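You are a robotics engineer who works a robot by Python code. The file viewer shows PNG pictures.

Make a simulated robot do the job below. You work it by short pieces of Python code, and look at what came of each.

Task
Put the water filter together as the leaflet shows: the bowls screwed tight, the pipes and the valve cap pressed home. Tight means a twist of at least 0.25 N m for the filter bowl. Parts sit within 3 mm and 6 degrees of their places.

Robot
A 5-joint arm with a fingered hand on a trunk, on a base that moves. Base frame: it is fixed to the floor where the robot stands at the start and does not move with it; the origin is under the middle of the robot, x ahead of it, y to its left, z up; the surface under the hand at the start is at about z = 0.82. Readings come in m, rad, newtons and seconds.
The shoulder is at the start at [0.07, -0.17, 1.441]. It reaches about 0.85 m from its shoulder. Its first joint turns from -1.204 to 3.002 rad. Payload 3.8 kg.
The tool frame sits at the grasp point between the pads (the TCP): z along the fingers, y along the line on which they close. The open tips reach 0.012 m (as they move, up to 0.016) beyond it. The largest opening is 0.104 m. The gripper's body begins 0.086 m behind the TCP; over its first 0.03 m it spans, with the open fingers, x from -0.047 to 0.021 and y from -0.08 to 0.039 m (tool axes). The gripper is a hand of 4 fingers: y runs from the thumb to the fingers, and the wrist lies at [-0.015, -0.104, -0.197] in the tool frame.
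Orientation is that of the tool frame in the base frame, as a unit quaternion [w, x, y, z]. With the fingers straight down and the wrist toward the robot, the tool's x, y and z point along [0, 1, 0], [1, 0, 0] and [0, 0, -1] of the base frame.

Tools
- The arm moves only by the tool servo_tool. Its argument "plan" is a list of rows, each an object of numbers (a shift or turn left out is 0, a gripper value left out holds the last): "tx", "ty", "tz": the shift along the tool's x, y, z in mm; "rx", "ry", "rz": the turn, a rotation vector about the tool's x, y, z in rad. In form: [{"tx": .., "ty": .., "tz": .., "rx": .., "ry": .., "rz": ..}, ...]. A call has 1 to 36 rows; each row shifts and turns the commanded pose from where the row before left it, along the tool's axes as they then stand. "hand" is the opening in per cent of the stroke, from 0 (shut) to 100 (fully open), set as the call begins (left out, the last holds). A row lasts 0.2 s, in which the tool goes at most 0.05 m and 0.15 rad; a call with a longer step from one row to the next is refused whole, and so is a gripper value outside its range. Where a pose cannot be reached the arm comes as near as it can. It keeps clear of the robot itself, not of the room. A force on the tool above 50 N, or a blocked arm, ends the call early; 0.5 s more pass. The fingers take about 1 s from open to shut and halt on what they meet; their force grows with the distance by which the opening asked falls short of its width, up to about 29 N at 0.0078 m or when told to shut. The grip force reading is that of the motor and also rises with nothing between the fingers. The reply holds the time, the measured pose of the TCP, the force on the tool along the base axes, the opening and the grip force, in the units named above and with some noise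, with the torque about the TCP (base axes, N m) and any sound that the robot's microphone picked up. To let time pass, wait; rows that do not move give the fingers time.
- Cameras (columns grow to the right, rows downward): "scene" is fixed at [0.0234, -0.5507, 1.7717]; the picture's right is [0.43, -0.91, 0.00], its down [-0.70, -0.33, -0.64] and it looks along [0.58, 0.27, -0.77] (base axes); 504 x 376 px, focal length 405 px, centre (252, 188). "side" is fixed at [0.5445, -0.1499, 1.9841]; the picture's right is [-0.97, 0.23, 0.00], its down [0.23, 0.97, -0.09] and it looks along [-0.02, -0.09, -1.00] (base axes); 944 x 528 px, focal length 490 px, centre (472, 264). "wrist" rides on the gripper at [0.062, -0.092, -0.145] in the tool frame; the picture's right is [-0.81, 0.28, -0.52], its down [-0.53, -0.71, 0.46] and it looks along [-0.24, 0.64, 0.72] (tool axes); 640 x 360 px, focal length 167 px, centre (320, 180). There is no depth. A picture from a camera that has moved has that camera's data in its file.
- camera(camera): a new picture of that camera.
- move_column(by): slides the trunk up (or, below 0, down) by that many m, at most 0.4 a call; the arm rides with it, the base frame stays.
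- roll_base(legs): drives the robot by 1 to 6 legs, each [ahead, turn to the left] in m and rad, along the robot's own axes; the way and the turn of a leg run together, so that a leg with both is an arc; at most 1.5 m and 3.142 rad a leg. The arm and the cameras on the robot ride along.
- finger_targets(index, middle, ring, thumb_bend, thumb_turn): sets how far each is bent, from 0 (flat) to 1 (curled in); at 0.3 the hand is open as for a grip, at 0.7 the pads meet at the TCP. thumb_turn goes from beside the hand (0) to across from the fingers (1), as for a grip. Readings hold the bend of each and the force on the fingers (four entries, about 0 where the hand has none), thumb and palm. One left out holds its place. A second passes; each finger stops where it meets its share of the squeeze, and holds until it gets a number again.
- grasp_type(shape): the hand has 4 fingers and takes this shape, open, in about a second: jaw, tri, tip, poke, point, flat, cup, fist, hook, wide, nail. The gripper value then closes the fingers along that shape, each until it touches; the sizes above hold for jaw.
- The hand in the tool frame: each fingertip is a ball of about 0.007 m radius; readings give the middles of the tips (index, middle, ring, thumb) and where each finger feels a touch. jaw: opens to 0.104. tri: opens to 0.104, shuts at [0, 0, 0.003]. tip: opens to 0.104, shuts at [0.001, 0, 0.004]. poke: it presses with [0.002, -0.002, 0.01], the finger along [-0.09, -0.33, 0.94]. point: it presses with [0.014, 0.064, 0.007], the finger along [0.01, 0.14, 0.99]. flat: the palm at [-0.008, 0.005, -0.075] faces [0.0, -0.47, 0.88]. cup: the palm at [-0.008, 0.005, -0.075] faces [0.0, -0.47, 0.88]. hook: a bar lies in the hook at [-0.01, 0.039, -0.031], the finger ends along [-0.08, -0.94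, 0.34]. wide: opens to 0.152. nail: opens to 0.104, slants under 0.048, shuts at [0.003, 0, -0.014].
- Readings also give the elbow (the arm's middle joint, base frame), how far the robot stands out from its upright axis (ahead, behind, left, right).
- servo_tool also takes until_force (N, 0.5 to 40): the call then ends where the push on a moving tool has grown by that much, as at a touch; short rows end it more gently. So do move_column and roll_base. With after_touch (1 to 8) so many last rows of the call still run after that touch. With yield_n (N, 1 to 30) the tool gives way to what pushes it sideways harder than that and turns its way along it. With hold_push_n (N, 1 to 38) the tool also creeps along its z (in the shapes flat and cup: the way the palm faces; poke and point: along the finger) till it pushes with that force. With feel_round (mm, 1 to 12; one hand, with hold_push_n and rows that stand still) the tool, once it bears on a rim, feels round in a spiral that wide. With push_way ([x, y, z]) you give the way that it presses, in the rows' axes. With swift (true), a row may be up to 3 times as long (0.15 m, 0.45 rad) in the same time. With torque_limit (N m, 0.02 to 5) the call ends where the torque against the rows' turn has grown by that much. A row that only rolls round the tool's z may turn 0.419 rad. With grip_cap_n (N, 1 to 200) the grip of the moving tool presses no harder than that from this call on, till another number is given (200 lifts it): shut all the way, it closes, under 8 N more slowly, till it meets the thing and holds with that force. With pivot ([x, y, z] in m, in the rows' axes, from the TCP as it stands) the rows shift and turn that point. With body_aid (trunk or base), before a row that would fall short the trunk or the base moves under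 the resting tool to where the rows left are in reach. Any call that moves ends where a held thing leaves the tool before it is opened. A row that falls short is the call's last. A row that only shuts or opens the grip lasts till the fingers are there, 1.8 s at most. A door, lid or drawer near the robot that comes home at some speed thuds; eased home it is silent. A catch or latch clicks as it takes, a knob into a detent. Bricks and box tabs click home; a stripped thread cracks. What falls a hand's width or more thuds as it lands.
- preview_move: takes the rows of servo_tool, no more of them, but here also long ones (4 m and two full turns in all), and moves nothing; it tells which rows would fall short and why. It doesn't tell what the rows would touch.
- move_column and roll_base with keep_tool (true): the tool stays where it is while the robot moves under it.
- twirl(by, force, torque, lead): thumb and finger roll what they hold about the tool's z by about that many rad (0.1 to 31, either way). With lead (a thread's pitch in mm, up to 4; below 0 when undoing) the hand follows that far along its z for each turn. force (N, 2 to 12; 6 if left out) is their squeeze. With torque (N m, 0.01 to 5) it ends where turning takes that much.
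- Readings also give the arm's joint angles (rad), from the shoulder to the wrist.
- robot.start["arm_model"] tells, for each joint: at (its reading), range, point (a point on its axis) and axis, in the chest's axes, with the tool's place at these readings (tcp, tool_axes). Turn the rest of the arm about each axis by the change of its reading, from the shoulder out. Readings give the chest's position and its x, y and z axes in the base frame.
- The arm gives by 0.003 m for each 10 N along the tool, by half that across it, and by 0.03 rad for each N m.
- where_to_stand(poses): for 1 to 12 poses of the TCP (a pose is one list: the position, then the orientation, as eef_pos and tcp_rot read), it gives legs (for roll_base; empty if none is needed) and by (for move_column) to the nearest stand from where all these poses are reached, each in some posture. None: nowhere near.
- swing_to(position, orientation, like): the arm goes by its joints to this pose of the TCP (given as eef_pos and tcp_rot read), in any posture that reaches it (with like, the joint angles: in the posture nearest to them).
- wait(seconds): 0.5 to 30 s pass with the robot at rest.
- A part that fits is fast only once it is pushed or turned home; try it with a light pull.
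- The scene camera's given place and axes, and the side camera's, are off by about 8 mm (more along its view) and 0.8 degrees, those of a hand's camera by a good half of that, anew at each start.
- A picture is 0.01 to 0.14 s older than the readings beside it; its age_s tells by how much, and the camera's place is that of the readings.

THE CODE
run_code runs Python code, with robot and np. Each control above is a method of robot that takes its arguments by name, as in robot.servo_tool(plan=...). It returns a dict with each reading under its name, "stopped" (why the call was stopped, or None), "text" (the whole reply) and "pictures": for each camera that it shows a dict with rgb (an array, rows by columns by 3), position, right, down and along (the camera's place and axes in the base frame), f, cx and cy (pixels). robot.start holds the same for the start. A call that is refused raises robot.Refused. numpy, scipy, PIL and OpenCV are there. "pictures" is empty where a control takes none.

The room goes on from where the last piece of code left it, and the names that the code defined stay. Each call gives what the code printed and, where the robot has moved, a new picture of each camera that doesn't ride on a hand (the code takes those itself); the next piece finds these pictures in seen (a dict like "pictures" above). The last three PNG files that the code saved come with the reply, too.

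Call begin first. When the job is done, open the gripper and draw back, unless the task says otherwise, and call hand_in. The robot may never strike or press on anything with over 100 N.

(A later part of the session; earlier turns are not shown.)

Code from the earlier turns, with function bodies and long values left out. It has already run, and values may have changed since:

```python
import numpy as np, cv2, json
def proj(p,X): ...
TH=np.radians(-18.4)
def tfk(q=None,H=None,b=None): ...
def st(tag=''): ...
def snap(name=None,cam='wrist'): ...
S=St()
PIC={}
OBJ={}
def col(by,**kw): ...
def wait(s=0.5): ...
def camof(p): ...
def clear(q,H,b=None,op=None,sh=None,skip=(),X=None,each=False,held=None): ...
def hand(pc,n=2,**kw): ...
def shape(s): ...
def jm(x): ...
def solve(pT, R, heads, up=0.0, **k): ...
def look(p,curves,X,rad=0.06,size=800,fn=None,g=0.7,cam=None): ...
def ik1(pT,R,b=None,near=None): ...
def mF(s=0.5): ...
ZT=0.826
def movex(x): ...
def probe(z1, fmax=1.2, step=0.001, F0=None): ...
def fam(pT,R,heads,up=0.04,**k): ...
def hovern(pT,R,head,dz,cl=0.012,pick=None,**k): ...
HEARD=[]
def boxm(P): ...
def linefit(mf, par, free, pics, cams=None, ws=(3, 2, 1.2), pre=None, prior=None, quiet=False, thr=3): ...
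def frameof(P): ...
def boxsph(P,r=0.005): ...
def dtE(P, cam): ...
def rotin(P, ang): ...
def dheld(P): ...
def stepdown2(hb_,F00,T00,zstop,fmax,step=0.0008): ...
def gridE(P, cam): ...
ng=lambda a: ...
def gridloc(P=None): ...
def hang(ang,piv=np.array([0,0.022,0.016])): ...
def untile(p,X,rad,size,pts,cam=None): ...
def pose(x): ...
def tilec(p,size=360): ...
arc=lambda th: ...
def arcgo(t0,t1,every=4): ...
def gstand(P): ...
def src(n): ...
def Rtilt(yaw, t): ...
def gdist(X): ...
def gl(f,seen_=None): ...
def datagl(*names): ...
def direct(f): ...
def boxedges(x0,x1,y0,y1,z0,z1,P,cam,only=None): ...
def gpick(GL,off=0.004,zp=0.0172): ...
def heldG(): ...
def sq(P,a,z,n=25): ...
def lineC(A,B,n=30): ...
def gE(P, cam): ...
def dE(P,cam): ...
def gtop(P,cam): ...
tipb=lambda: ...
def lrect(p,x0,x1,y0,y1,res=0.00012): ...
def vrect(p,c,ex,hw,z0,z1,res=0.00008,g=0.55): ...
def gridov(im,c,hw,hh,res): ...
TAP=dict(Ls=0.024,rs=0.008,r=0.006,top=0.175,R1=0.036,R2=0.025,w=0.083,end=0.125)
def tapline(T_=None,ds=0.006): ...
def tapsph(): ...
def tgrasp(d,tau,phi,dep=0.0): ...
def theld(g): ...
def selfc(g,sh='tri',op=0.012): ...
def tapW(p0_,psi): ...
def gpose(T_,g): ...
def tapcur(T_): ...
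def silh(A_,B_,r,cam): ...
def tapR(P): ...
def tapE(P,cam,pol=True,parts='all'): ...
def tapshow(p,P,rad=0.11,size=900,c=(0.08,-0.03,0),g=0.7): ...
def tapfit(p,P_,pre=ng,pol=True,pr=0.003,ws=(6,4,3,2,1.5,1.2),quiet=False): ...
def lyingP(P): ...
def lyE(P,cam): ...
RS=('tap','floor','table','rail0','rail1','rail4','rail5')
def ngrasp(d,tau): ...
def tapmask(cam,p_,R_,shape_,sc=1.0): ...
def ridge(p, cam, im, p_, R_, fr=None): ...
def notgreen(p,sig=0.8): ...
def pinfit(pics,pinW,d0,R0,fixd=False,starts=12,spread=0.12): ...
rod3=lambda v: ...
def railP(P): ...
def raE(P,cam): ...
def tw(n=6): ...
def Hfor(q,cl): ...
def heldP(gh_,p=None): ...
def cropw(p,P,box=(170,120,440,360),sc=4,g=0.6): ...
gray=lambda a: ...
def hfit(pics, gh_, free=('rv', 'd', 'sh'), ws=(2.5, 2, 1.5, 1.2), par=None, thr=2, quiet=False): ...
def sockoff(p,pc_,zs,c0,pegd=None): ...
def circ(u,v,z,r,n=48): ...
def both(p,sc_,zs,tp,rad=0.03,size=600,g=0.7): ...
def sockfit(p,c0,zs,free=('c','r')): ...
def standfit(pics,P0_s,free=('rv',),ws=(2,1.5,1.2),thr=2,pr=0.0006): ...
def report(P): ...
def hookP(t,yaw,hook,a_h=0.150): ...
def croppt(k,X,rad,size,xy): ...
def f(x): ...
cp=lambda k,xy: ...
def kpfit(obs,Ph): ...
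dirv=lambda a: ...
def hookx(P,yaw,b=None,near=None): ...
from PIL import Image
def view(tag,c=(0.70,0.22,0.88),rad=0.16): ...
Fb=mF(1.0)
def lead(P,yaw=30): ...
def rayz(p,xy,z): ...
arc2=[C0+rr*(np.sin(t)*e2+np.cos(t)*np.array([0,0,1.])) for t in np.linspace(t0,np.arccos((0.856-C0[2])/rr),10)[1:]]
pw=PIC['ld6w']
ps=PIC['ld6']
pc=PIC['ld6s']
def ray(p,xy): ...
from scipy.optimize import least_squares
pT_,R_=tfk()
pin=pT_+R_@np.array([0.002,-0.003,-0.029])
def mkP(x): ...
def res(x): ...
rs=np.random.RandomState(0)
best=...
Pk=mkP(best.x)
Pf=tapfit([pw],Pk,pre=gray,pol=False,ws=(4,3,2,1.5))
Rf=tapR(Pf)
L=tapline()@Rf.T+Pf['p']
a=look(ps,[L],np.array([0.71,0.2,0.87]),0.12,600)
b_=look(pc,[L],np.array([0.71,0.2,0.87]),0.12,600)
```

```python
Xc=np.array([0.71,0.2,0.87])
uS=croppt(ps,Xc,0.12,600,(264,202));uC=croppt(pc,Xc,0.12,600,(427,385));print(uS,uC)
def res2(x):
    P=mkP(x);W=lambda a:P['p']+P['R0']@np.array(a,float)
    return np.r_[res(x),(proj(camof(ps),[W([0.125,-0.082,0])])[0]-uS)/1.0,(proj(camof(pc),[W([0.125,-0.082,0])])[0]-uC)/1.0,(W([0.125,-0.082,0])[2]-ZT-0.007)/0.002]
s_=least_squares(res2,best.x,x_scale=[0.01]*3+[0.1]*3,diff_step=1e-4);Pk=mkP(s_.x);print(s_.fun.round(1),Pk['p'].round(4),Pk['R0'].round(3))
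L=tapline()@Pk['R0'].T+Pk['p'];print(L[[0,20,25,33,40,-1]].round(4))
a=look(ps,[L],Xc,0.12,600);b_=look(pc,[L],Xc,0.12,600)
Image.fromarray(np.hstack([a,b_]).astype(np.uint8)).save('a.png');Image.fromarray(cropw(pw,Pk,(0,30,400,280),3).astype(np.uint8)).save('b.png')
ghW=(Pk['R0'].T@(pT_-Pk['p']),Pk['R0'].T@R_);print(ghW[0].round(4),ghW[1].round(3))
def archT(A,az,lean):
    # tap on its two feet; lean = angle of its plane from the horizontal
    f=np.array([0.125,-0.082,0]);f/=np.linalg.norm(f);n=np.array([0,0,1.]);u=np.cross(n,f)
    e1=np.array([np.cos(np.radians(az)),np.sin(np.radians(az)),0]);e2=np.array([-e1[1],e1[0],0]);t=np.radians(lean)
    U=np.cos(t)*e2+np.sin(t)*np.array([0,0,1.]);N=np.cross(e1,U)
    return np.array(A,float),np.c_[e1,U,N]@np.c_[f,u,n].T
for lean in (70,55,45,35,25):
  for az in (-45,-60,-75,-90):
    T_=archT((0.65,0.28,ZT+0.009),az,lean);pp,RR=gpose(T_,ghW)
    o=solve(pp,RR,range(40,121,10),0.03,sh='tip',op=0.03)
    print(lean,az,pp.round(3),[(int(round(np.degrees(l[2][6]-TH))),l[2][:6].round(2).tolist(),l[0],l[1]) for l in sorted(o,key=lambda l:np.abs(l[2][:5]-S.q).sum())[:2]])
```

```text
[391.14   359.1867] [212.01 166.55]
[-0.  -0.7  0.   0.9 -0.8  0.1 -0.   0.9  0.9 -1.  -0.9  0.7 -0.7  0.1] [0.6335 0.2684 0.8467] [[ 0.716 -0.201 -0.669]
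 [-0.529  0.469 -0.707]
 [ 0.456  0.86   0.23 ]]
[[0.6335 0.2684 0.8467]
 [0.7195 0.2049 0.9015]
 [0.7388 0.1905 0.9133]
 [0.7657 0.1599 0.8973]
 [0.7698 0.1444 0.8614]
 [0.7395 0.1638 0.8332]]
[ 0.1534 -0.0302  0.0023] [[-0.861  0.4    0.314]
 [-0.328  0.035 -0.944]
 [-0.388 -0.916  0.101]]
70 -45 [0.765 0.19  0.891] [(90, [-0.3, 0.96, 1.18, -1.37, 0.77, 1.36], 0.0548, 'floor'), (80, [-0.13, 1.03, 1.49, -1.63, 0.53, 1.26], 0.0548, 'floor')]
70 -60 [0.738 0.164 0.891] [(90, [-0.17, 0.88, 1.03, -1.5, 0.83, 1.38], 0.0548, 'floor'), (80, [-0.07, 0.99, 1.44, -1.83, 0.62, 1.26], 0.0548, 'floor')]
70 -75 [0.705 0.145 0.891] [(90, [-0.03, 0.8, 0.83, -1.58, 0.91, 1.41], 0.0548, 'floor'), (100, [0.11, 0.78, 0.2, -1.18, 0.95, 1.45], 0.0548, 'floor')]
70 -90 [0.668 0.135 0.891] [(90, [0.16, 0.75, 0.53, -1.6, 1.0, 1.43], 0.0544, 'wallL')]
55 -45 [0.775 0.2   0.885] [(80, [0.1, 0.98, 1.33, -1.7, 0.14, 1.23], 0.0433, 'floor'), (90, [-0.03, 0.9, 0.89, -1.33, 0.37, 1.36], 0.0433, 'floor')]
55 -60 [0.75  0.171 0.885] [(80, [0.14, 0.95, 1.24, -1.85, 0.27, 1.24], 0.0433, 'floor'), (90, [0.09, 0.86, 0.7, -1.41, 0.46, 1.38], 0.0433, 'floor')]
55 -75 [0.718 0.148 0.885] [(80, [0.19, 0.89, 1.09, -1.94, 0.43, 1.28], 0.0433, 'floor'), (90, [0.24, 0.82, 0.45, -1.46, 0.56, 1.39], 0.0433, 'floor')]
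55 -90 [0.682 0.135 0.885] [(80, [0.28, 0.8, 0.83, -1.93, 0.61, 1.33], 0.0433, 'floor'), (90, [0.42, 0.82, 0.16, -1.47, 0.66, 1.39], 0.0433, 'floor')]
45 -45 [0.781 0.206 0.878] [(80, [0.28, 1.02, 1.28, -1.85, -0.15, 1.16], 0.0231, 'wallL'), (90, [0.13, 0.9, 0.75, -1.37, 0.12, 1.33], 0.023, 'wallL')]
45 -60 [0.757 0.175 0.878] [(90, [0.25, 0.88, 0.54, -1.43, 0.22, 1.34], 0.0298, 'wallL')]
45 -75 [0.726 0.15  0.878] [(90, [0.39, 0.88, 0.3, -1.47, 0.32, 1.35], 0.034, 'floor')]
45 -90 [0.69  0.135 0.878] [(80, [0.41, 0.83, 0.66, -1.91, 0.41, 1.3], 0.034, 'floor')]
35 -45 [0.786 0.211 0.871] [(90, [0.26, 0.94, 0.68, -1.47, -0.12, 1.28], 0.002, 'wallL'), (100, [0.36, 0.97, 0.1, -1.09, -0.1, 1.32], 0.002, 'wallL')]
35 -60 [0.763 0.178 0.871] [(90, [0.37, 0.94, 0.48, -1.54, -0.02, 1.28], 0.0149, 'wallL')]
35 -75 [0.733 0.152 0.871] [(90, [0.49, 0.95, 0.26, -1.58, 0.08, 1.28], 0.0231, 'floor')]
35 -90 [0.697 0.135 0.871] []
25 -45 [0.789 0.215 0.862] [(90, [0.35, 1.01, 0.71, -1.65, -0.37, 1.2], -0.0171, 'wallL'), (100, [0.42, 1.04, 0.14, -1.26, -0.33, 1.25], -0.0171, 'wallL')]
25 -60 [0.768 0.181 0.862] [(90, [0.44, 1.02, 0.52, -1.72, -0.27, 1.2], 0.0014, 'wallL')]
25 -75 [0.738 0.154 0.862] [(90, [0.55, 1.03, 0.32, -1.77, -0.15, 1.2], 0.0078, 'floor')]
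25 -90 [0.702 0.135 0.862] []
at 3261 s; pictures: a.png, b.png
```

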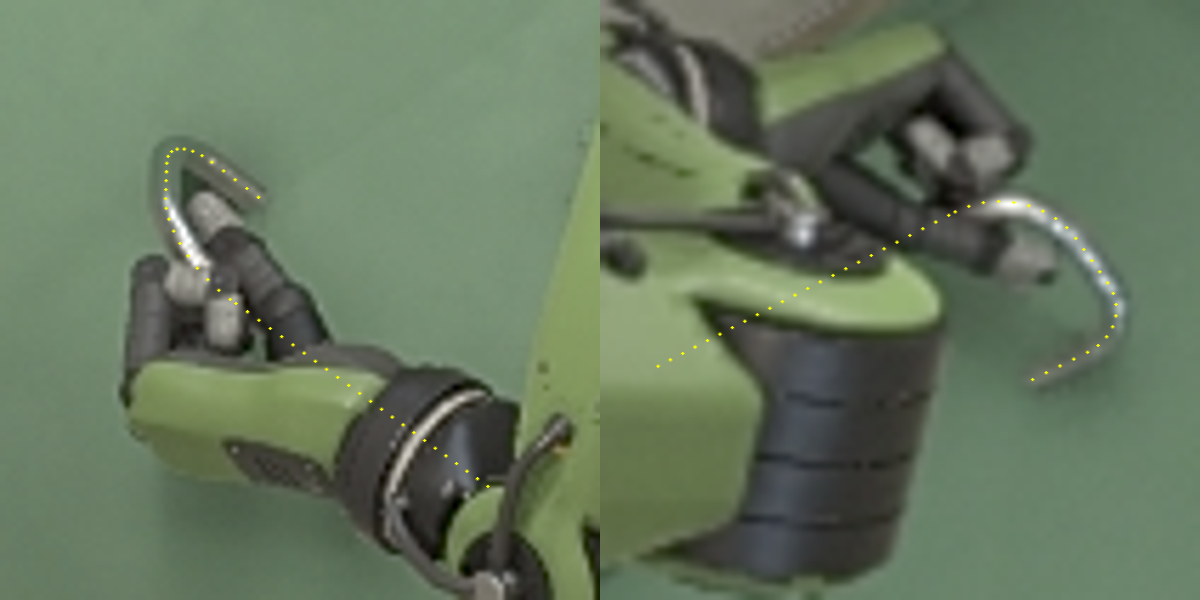

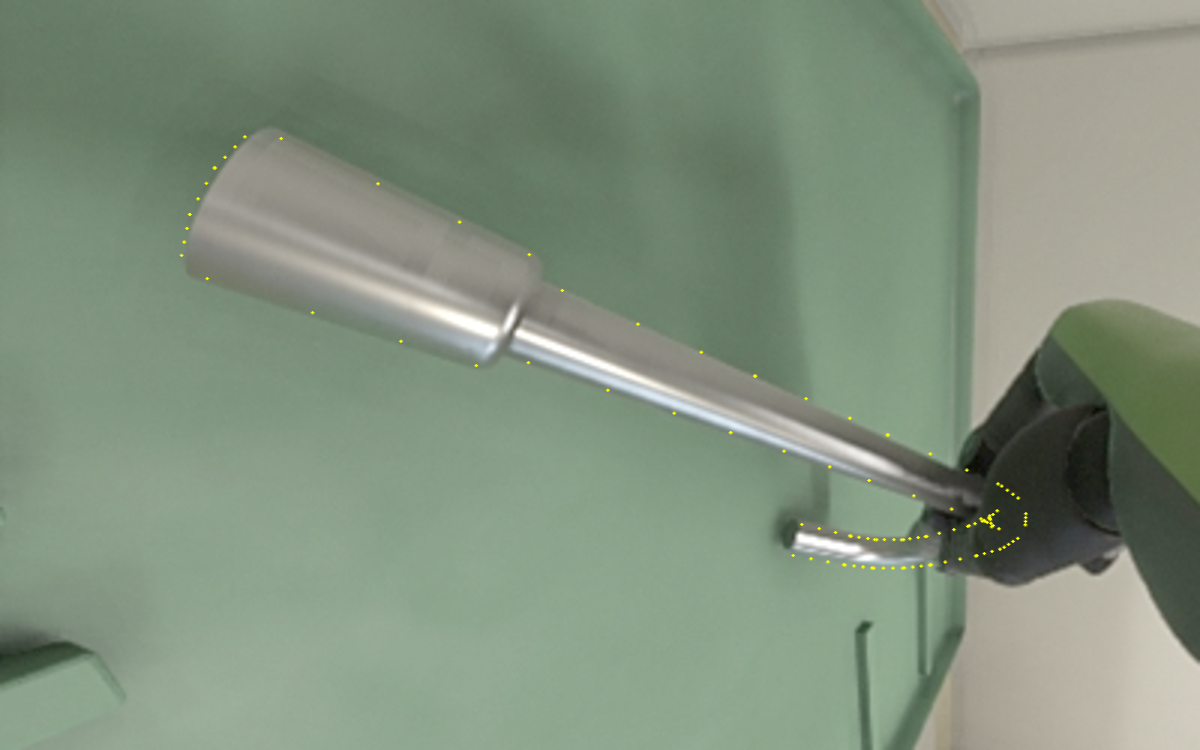

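```python
S.held=None
for lean in (35,28):
 for A in ((0.66,0.25),(0.68,0.26),(0.70,0.27),(0.66,0.22),(0.69,0.23)):
  for az in (-65,-80,-95):
    T_=archT(np.r_[A,ZT+0.009],az,lean);pp,RR=gpose(T_,ghW)
    o=[l for l in solve(pp,RR,range(60,111,5),0.03,sh='tip',op=0.03) if abs(l[2][0])<1.2]
    o=sorted(o,key=lambda l:-min(jm(l[2]),0.3))[:1]
    print(lean,A,az,pp.round(3),[(int(round(np.degrees(l[2][6]-TH))),l[2][:6].round(2).tolist(),round(jm(l[2]),2),l[0],l[1]) for l in o])
```

```text
35 (0.66, 0.25) -65 [0.764 0.139 0.871] [(85, [0.36, 0.93, 0.58, -1.64, -0.02, 1.27], np.float64(0.37), 0.0231, 'floor')]
35 (0.66, 0.25) -80 [0.731 0.116 0.871] [(85, [0.48, 0.93, 0.34, -1.66, 0.1, 1.28], np.float64(0.31), 0.0231, 'floor')]
35 (0.66, 0.25) -95 [0.694 0.102 0.871] [(80, [0.57, 0.88, 0.34, -1.83, 0.24, 1.28], np.float64(0.18), 0.0231, 'floor')]
35 (0.68, 0.26) -65 [0.784 0.149 0.871] [(90, [0.45, 1.02, 0.34, -1.51, -0.07, 1.25], np.float64(0.31), 0.0231, 'floor')]
35 (0.68, 0.26) -80 [0.751 0.126 0.871] [(85, [0.51, 1.0, 0.45, -1.78, 0.03, 1.22], np.float64(0.22), 0.0231, 'floor')]
35 (0.68, 0.26) -95 [0.714 0.112 0.871] [(85, [0.63, 1.0, 0.21, -1.8, 0.17, 1.23], np.float64(0.18), 0.0231, 'floor')]
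35 (0.7, 0.27) -65 [0.804 0.159 0.871] [(90, [0.49, 1.11, 0.44, -1.63, -0.17, 1.18], np.float64(0.38), 0.0231, 'floor')]
35 (0.7, 0.27) -80 [0.771 0.136 0.871] [(90, [0.57, 1.13, 0.32, -1.75, -0.06, 1.17], np.float64(0.26), 0.0231, 'floor')]
35 (0.7, 0.27) -95 [0.734 0.122 0.871] [(90, [0.66, 1.15, 0.17, -1.83, 0.07, 1.17], np.float64(0.14), 0.0231, 'floor')]
35 (0.66, 0.22) -65 [0.764 0.109 0.871] [(85, [0.34, 0.91, 0.45, -1.5, 0.01, 1.31], np.float64(0.42), 0.0231, 'floor')]
35 (0.66, 0.22) -80 [0.731 0.086 0.871] [(80, [0.42, 0.89, 0.51, -1.73, 0.1, 1.29], np.float64(0.28), 0.0231, 'floor')]
35 (0.66, 0.22) -95 [0.694 0.072 0.871] [(80, [0.57, 0.88, 0.2, -1.7, 0.24, 1.3], np.float64(0.17), 0.0231, 'floor')]
35 (0.69, 0.23) -65 [0.794 0.119 0.871] [(85, [0.41, 1.0, 0.51, -1.59, -0.1, 1.24], np.float64(0.42), 0.0231, 'floor')]
35 (0.69, 0.23) -80 [0.761 0.096 0.871] [(85, [0.51, 1.02, 0.33, -1.66, 0.01, 1.24], np.float64(0.29), 0.0187, 'rail6')]
35 (0.69, 0.23) -95 [0.724 0.082 0.871] [(80, [0.58, 0.98, 0.38, -1.88, 0.14, 1.23], np.float64(0.13), 0.0231, 'floor')]
28 (0.66, 0.25) -65 [0.767 0.14  0.865] [(90, [0.46, 1.0, 0.3, -1.55, -0.16, 1.25], np.float64(0.27), 0.0128, 'floor')]
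28 (0.66, 0.25) -80 [0.735 0.116 0.865] [(85, [0.53, 0.98, 0.37, -1.78, -0.06, 1.23], np.float64(0.23), 0.0128, 'floor')]
28 (0.66, 0.25) -95 [0.698 0.101 0.865] [(85, [0.67, 1.0, 0.11, -1.78, 0.08, 1.23], np.float64(0.08), 0.0128, 'floor')]
28 (0.68, 0.26) -65 [0.787 0.15  0.865] [(90, [0.49, 1.09, 0.41, -1.67, -0.25, 1.18], np.float64(0.34), 0.0128, 'floor')]
28 (0.68, 0.26) -80 [0.755 0.126 0.865] [(90, [0.59, 1.12, 0.26, -1.76, -0.15, 1.17], np.float64(0.22), 0.0128, 'floor')]
28 (0.68, 0.26) -95 [0.718 0.111 0.865] []
28 (0.7, 0.27) -65 [0.807 0.16  0.865] [(95, [0.56, 1.25, 0.32, -1.68, -0.37, 1.1], np.float64(0.29), 0.0128, 'floor')]
28 (0.7, 0.27) -80 [0.775 0.136 0.865] [(95, [0.62, 1.33, 0.3, -1.88, -0.31, 1.06], np.float64(0.13), 0.0128, 'floor')]
28 (0.7, 0.27) -95 [0.738 0.121 0.865] []
28 (0.66, 0.22) -65 [0.767 0.11  0.865] [(85, [0.4, 0.95, 0.45, -1.6, -0.15, 1.26], np.float64(0.41), 0.0128, 'floor')]
28 (0.66, 0.22) -80 [0.735 0.086 0.865] [(85, [0.53, 0.97, 0.22, -1.64, -0.05, 1.26], np.float64(0.19), 0.0128, 'floor')]
28 (0.66, 0.22) -95 [0.698 0.071 0.865] [(80, [0.62, 0.93, 0.21, -1.8, 0.09, 1.25], np.float64(0.18), 0.0128, 'floor')]
28 (0.69, 0.23) -65 [0.797 0.12  0.865] [(85, [0.47, 1.08, 0.58, -1.76, -0.29, 1.16], np.float64(0.25), 0.0128, 'floor')]
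28 (0.69, 0.23) -80 [0.765 0.096 0.865] [(85, [0.55, 1.1, 0.41, -1.83, -0.17, 1.16], np.float64(0.18), 0.0119, 'rail6')]
28 (0.69, 0.23) -95 [0.728 0.081 0.865] [(85, [0.66, 1.1, 0.2, -1.87, -0.03, 1.17], np.float64(0.14), 0.0128, 'floor')]
at 3261 s; pictures: none, as the robot has not moved
```

```python
S.held=theld(ghW)
T_=archT((0.67,0.245,ZT+0.009),-72,45);pp,RR=gpose(T_,ghW)
x1=ik1(pp+[0,0,0.02],RR,near=np.array([0.25,0.9,0.75,-1.75,0.2,1.3]));print(x1.round(3),jm(x1))
col(0.03)
x0=np.r_[S.q,S.H];okk=True
for t in np.linspace(0,1,9):
    x=x0+(x1-x0)*t;P=heldP(ghW,dict(q=x[:5],H=x[5],b=S.b));L=tapline()@P['R0'].T+P['p'];print('%.2f'%t,clear(x[:5],x[5]),L[:,2].min().round(3))
```

```text
[ 0.291  0.91   0.823 -1.772  0.195  1.295] 0.2354663808974713
0.00 (0.0317, 'floor') 0.863
0.12 (0.032, 'floor') 0.864
0.25 (0.0317, 'floor') 0.863
0.38 (0.0295, 'floor') 0.862
0.50 (0.0262, 'floor') 0.86
0.62 (0.0234, 'floor') 0.858
0.75 (0.0214, 'floor') 0.856
0.88 (0.0204, 'floor') 0.855
1.00 (0.0207, 'floor') 0.855
at 3262 s; pictures: scene, side
```

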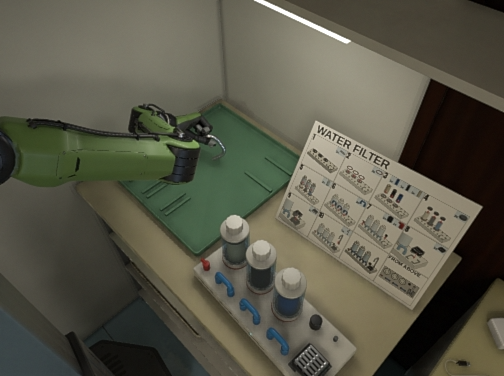

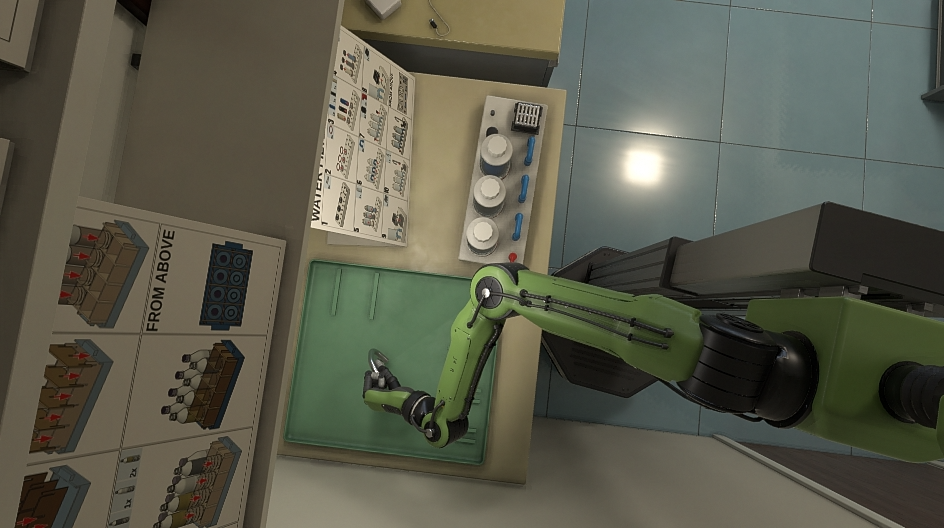

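```python
print(movex(x1));st()
Fb=mF(1.0)
pw=snap('ld7w');Image.fromarray(cropw(pw,heldP(ghW),(0,30,400,280),3).astype(np.uint8)).save('c.png')
col(-0.012)
print(probe(pp[2]-0.006,fmax=0.9,F0=Fb));st()
_=view('ld7',c=(0.72,0.18,0.86),rad=0.14)
```

```text
True
 t=3269 T [0.7532 0.119  0.8982] read [0.7531 0.1187 0.8996] yaw -2.9 tilt 68.7 q [ 0.2888  0.9108  0.8242 -1.7707  0.1939] H 1.2945 F [0.2, -0.4, -0.9] open 0.0 grip 12.7 stop None ['touch: [[0.0025, 0.0036, -0.029], -, -, [-0.0014, -0.0056, -0.0299]]']
  contact at 0.8751 [0.6 0.3 2. ]
(False, array([0.5647, 0.3459, 2.005 ]))
 t=3283 T [0.7539 0.1186 0.8751] read [0.7533 0.1182 0.8748] yaw -2.8 tilt 68.7 q [ 0.2878  0.9112  0.8234 -1.7684  0.1921] H 1.2715 F [-0.1, 0.2, -0.3] open 0.0 grip 13.4 stop None ['mean force: [0.69, -0.23, 1.08]', 'touch: [[0.0031, 0.0038, -0.0279], [-0.0082, 0.0011, -0.0351], -, [-0.0019, -0.006, -0.0303]]']
at 3283 s; pictures: scene, side, c.png, a.png, b.png
```

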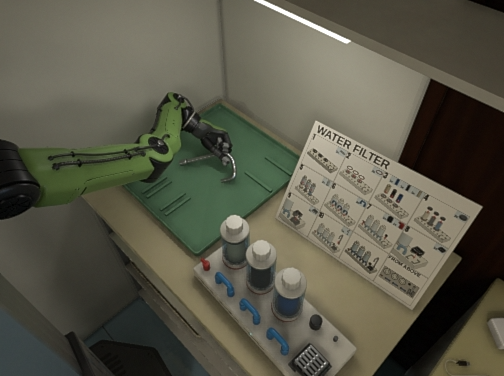

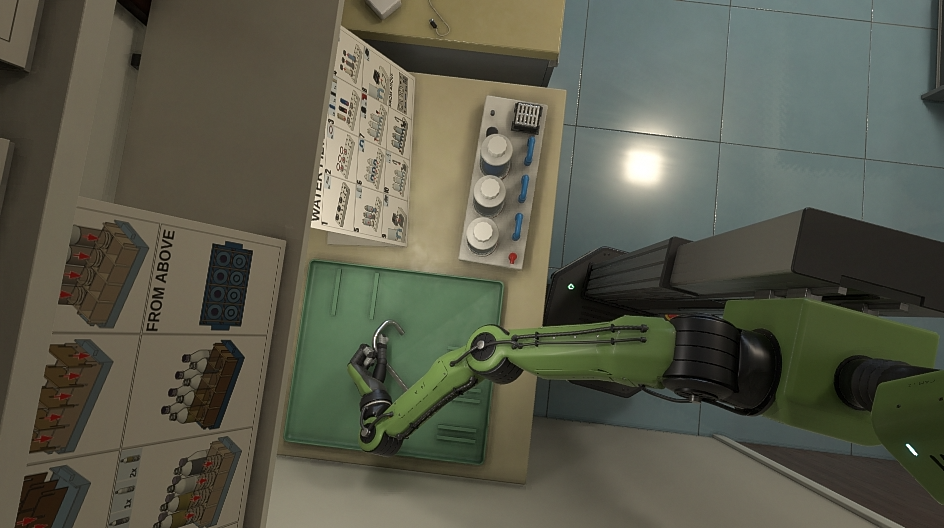

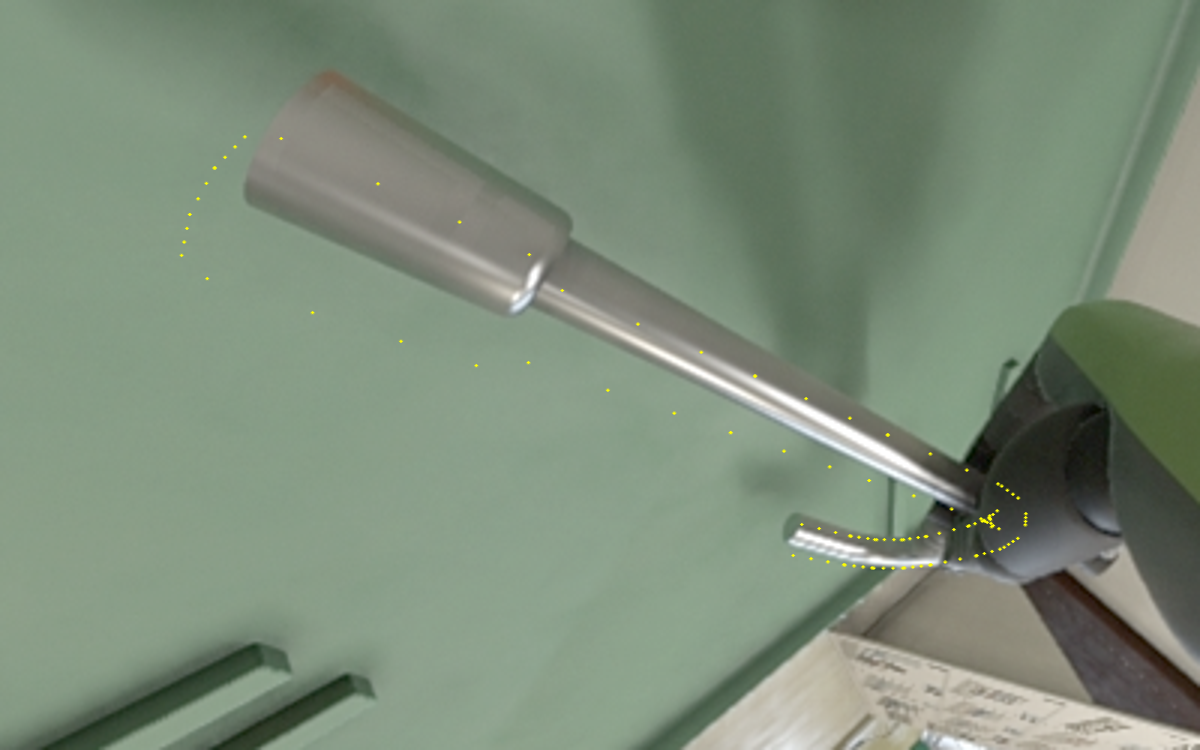

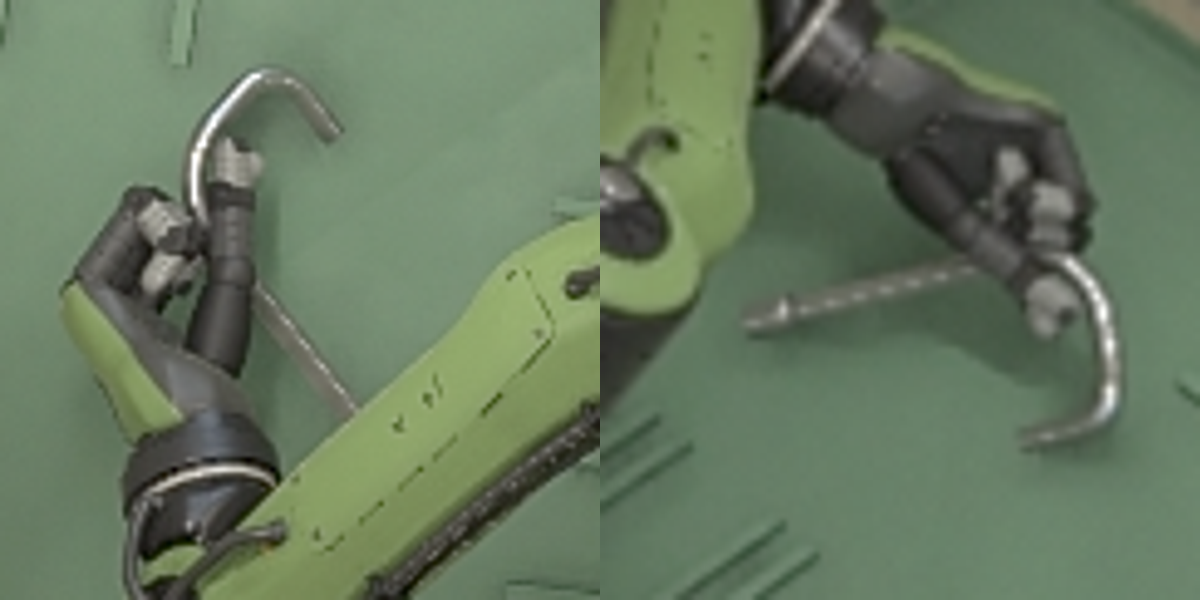

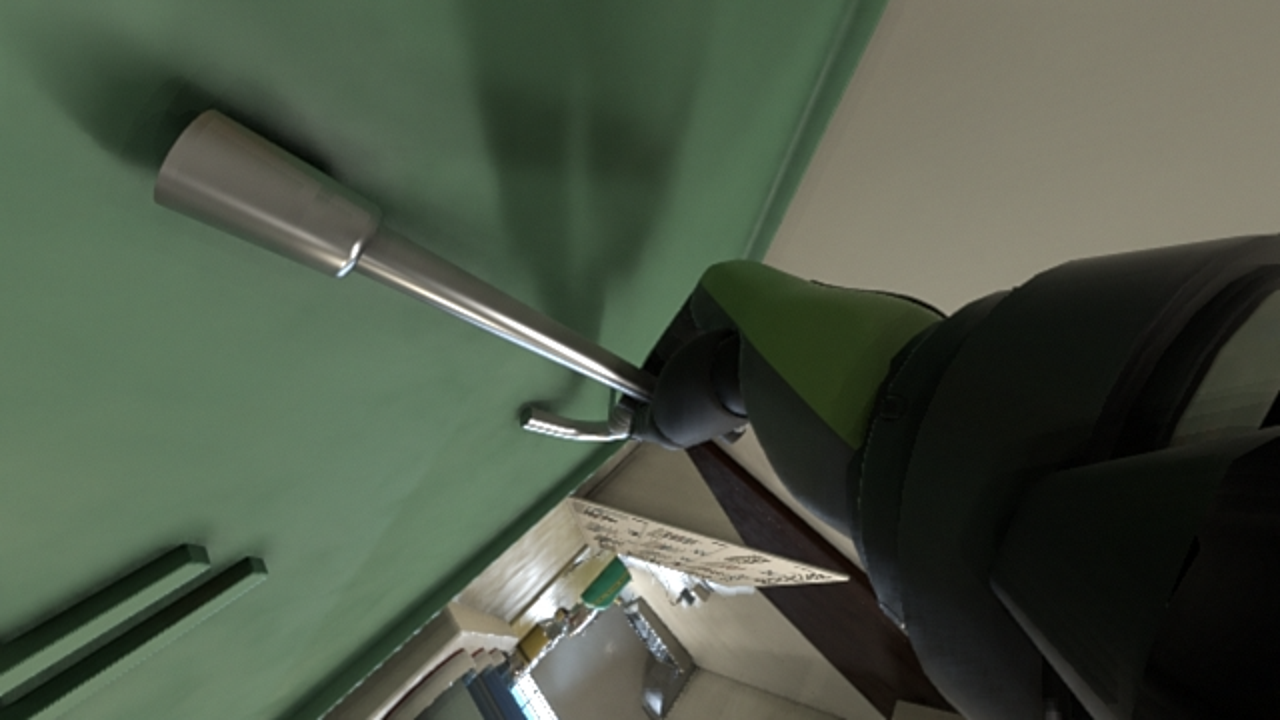

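```python
S.held=None
for pc_ in (8,16,26,38,50):
    hand(pc_,4);print(pc_,(mF(0.6)-Fb).round(1),S.r['opening'],S.r['finger forces'],S.r.get('touch'),S.r['fingertips'][0])
_=view('ld8',c=(0.72,0.18,0.86),rad=0.14)
```

```text
8 [-0.1 -0.4  0.7] 0.0093 [2.1, 1.6, 0.1, 0.0, 0.1, 0.1] [[-0.0017, 0.0152, -0.0136], [-0.0045, 0.0091, -0.0249], None, None] [0.0008, 0.0106, 0.004]
16 [ 0.2 -0.   0.5] 0.0176 [0.3, 0.0, 0.0, 0.0, 0.1, 0.0] [[-0.0056, 0.017, -0.0041], None, None, None] [0.0, 0.0158, 0.0038]
26 [-0.3 -0.   0.9] 0.0281 [0.3, 0.1, 0.0, 0.0, 0.0, 0.0] None [0.0, 0.0208, 0.0041]
38 [-0.2  0.3  0.6] 0.0393 [0.3, 0.0, 0.1, 0.0, 0.0, 0.1] None [-0.0001, 0.0269, 0.0043]
50 [ 0.1 -0.2  0.8] 0.0522 [0.3, 0.0, 0.0, 0.1, 0.1, 0.0] None [0.0003, 0.0331, 0.004]
at 3294 s; pictures: scene, side, a.png, b.png
```

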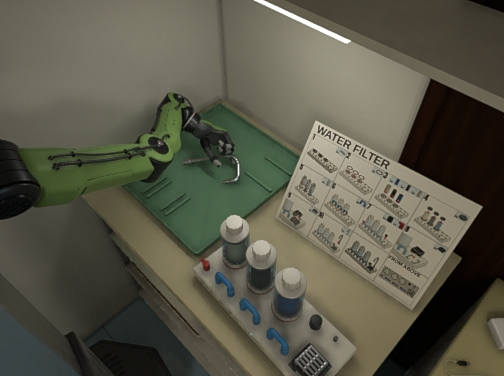

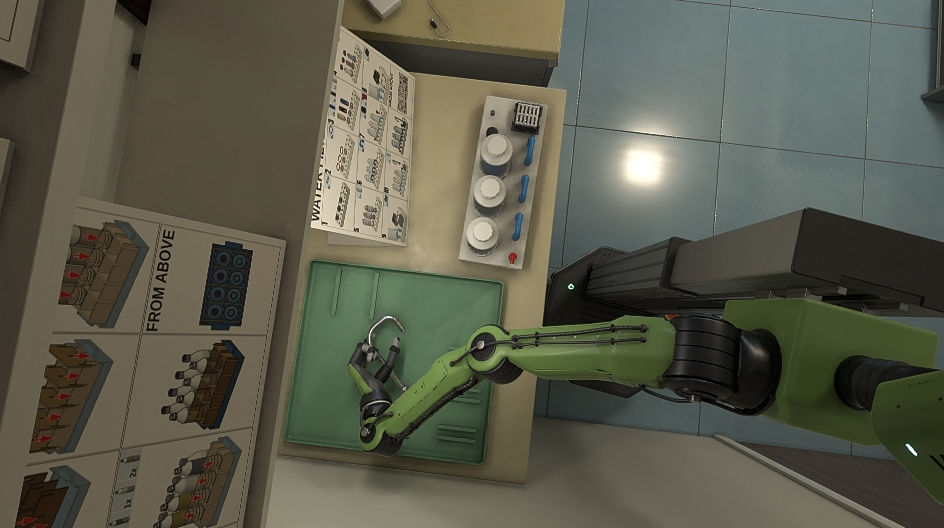

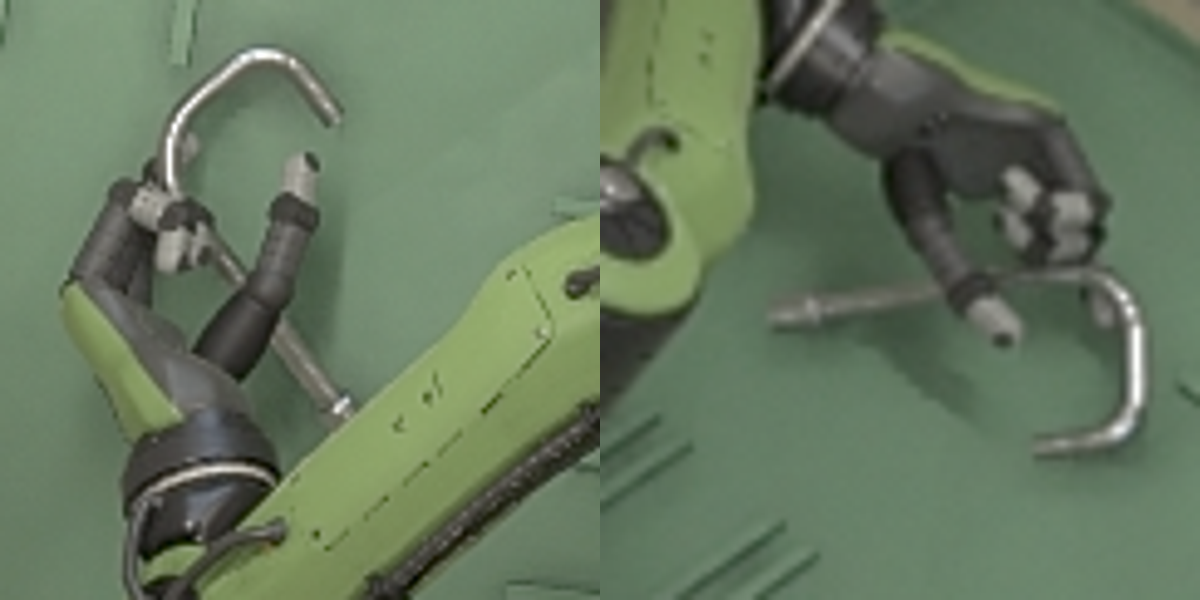

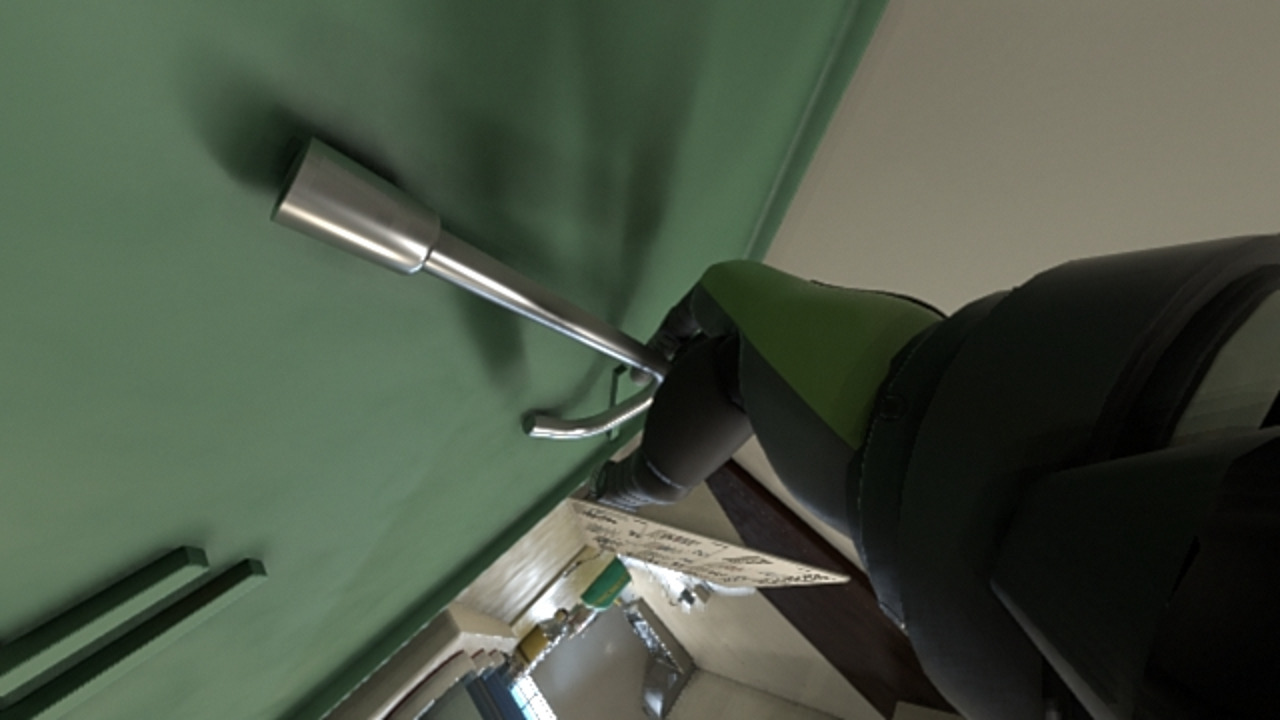

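```python
def tipW(i=0): return tfk()[0]+tfk()[1]@np.array(S.r['fingertips'][i])
print(tipW())
for pc_ in (65,80,92,100):
    hand(pc_,4);print(pc_,(mF(0.6)-Fb).round(1),S.r['opening'],S.r['finger forces'],S.r.get('touch'),tipW().round(4),clear(S.q,S.H,op=S.r['opening']))
_=view('ld9',c=(0.72,0.18,0.86),rad=0.14)
```

```text
[0.7822 0.1138 0.8577]
65 [-0.1  0.1  0.5] 0.0679 [0.3, 0.0, 0.0, 0.1, 0.0, 0.0] [[-0.0046, 0.0375, 0.0006], None, None, None] [0.789  0.1131 0.8552] (0.0217, 'floor')
80 [-0.1 -0.   0.9] 0.0818 [0.3, 0.1, 0.0, 0.1, 0.0, 0.0] None [0.7969 0.1132 0.85  ] (0.0184, 'floor')
92 [-0.1  0.   0.9] 0.0942 [0.1, 0.1, 0.1, 0.0, 0.0, 0.0] None [0.8022 0.1141 0.8478] (0.0156, 'floor')
100 [-0.2  0.2  1.2] 0.0969 [0.0, 0.0, 0.0, 0.0, 0.0, 0.0] None [0.8053 0.1143 0.8465] (0.0149, 'floor')
at 3307 s; pictures: scene, side, a.png, b.png
```

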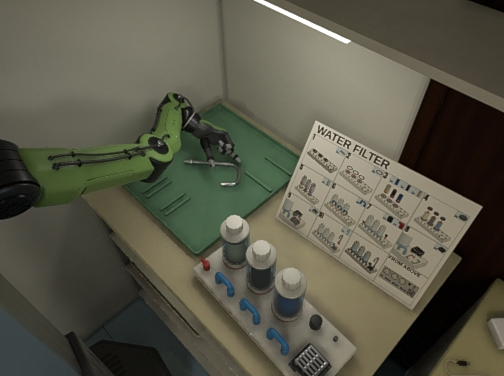

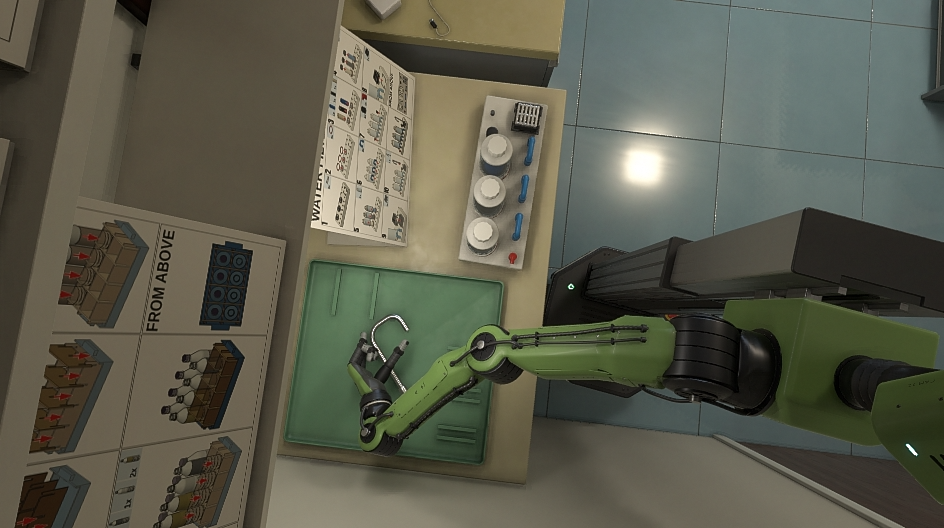

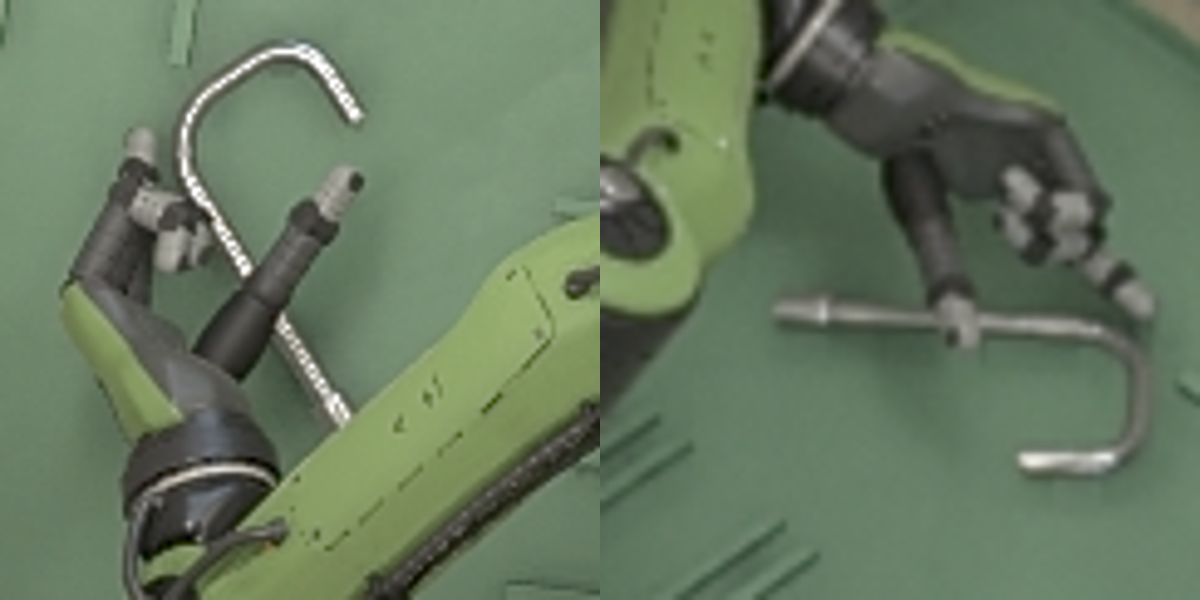

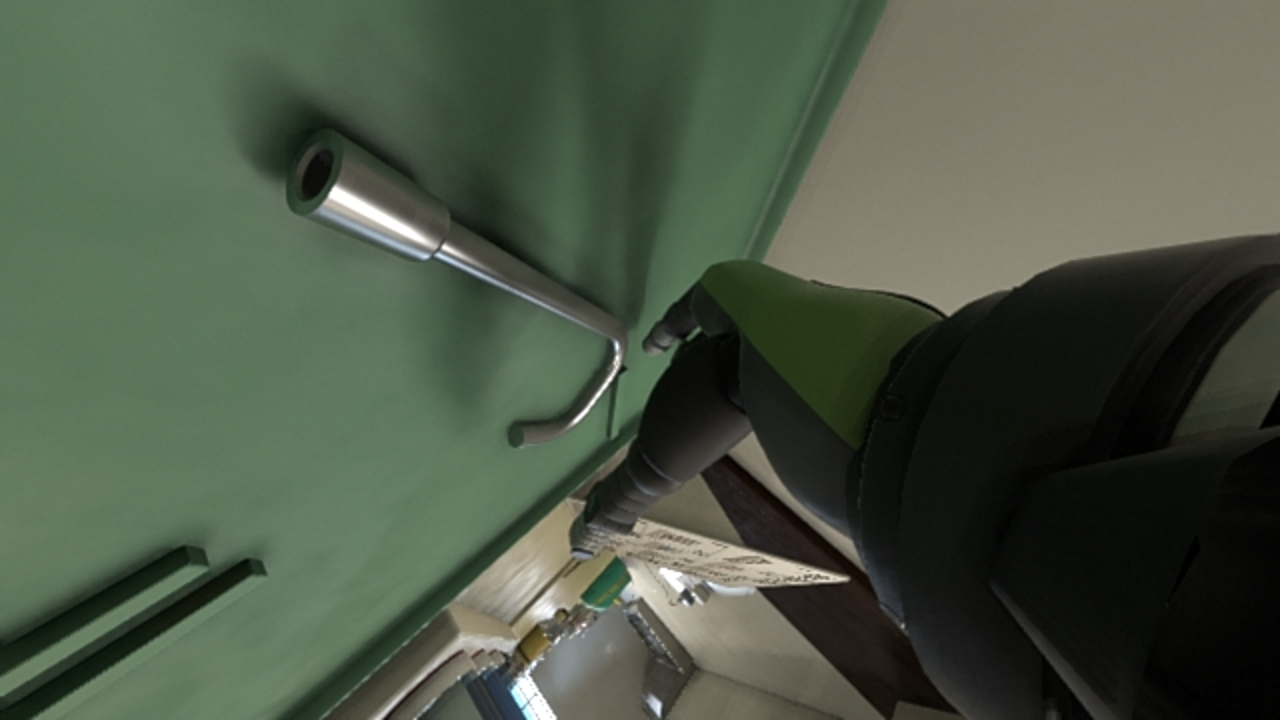

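```python
print(HEARD[-2:])
col(0.05);wait(0.6);pw2=snap('ld10w');pw1=PIC['ld9w']
A_=rayz(pw1,(158.5,86.5),ZT+0.0087);B_=rayz(pw1,(258,217.5),ZT+0.006);print(A_,B_,np.linalg.norm(A_-B_))
az=np.arctan2(*(B_-A_)[[1,0]]);PL=dict(TAP,c=A_[:2],a=az+np.arctan2(0.082,0.125))
PL=linefit(lyE,PL,['c','a'],[pw1,pw2],pre=ng,ws=(4,3,2,1.2));print(PL['c'],np.degrees(PL['a']))
PLp=lyingP(PL)
Image.fromarray(np.hstack([tapshow(pw1,PLp,0.12,700),tapshow(pw2,PLp,0.12,700)]).astype(np.uint8)).save('a.png')
gN=ngrasp(0.119,-10);pN,RN=gpose((PLp['p'],PLp['R0']),gN);print(pN)
fam(pN,RN,range(30,119,4),skip=RS,sh='nail',op=0.03)
```

```text
[(2237.4, 'heard: pop'), (2331.0, 'heard: snap')]
[0.6929 0.243  0.8347] [0.7084 0.0933 0.832 ] 0.1506132116264996
linefit n 274 med 0.46 {'c': [0.6927, 0.2427], 'a': -0.891}
[0.6927 0.2427] -51.05252711878086
[0.7695 0.1476 0.8186]
   head 82 [-1.05  1.4   1.29 -0.26  1.96  1.31] jm 0.10 0.0533 rail6
   head 86 [-1.    1.28  1.2  -0.21  1.88  1.33] jm 0.15 0.0533 rail6
   head 90 [-0.93  1.15  1.08 -0.16  1.8   1.35] jm 0.22 0.0533 rail6
   head 94 [-0.86  1.04  0.93 -0.08  1.72  1.37] jm 0.30 0.0533 rail6
   head 98 [-0.77  0.93  0.73  0.03  1.65  1.4 ] jm 0.39 0.0534 rail6
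   head 102 [-0.68  0.86  0.51  0.16  1.6   1.41] jm 0.47 0.0534 rail6
   head 106 [-0.62  0.81  0.3   0.29  1.59  1.41] jm 0.26 0.0534 rail6
   head 110 [-0.59  0.78  0.1   0.43  1.61  1.4 ] jm 0.06 0.0534 rail6
   head 114 [ 2.59  2.39  0.1  -0.56 -1.5   1.39] jm 0.07 0.0534 rail6
   head 118 [ 2.61  2.41  0.3  -0.7  -1.48  1.37] jm 0.15 0.0534 rail6
at 3311 s; pictures: scene, side, a.png
```

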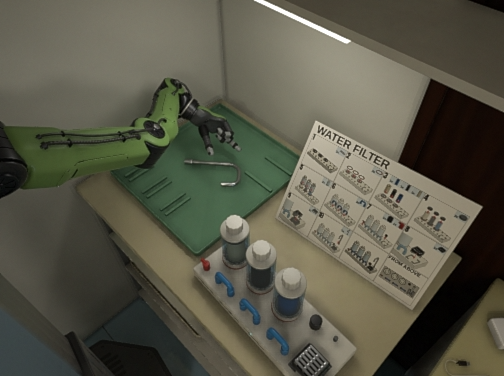

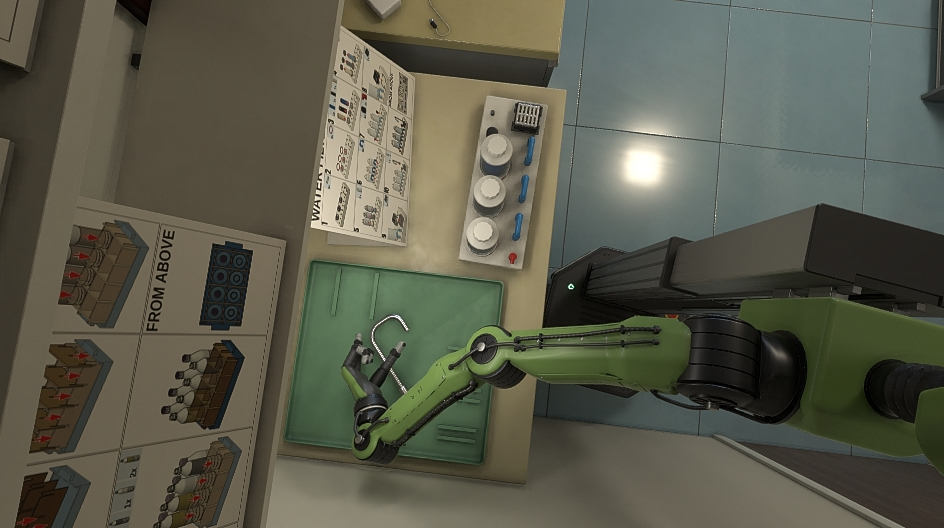

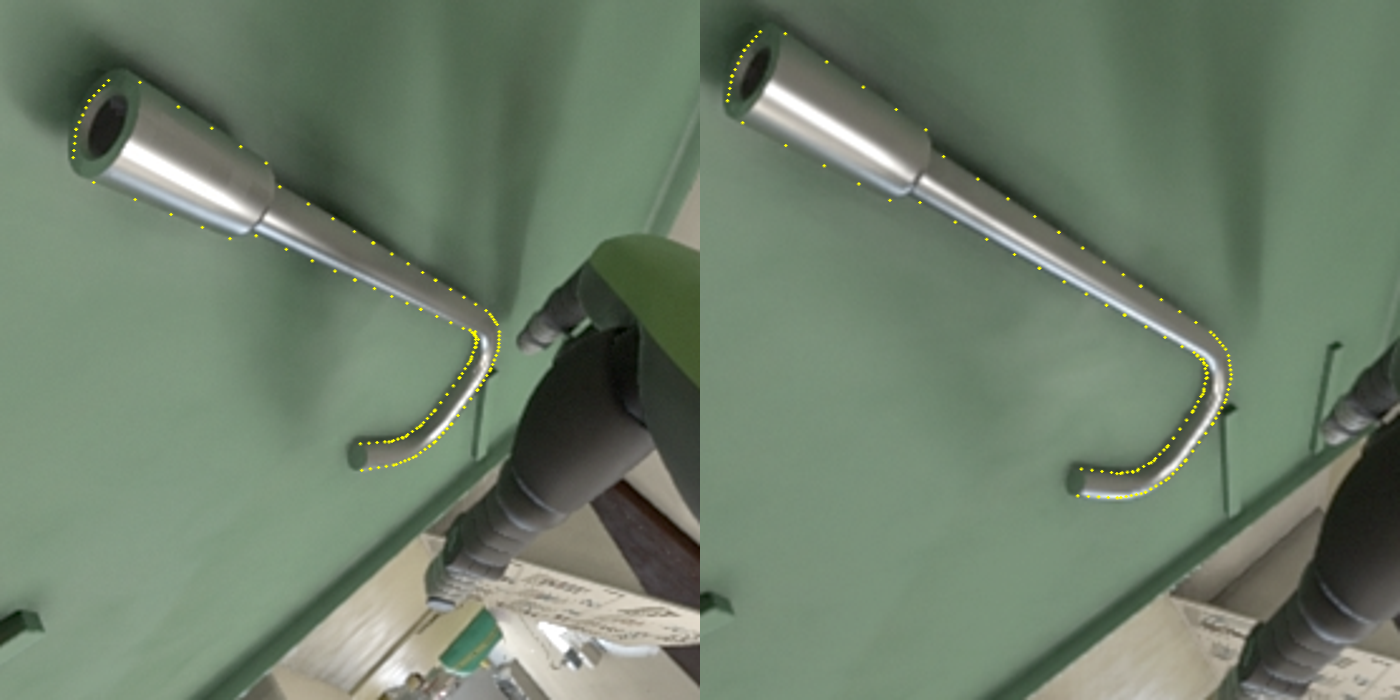

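```python
import linecache
def tapobj(TB,top):
    for k in [k for k in OBJ if k.startswith('tap')]: del OBJ[k]
    X=tapsph();XW=X[:,:3]@TB[1].T+TB[0]
    for i in range(0,len(X),2): OBJ['tap:%d'%i]=[XW[i,0],XW[i,1],0.009,0.82,top]
TB=(PLp['p'],PLp['R0']);tapobj(TB,ZT+0.018)
col(0.02);shape('nail');hand(26,4,grip_cap_n=30)
pp,R=gpose(TB,gN)
ok=hovern(pp,R,92,0.06,cl=0.012,pick=lambda x:-abs(x[0]+0.9));print(ok);st()
p=snap('n1');oL=linefit(lyE,PL,['c','a'],[p],pre=ng,ws=(4,3,2,1.5));print(np.degrees(oL['a']))
Image.fromarray(tapshow(p,lyingP(oL),0.13).astype(np.uint8)).save('a.png')
```

```text
True
 t=3330 T [0.769  0.1474 0.8788] read [0.7692 0.1466 0.8778] yaw 38.8 tilt 9.2 q [-0.9045  1.0988  1.0169 -0.122   1.7663] H 1.4207 F [-0.2, 0.4, -0.2] open 0.0272 grip 0.1 stop None 
linefit n 136 med 0.34 {'c': [0.6911, 0.2463], 'a': -0.8965}
-51.3659683344892
at 3330 s; pictures: scene, side, a.png
```

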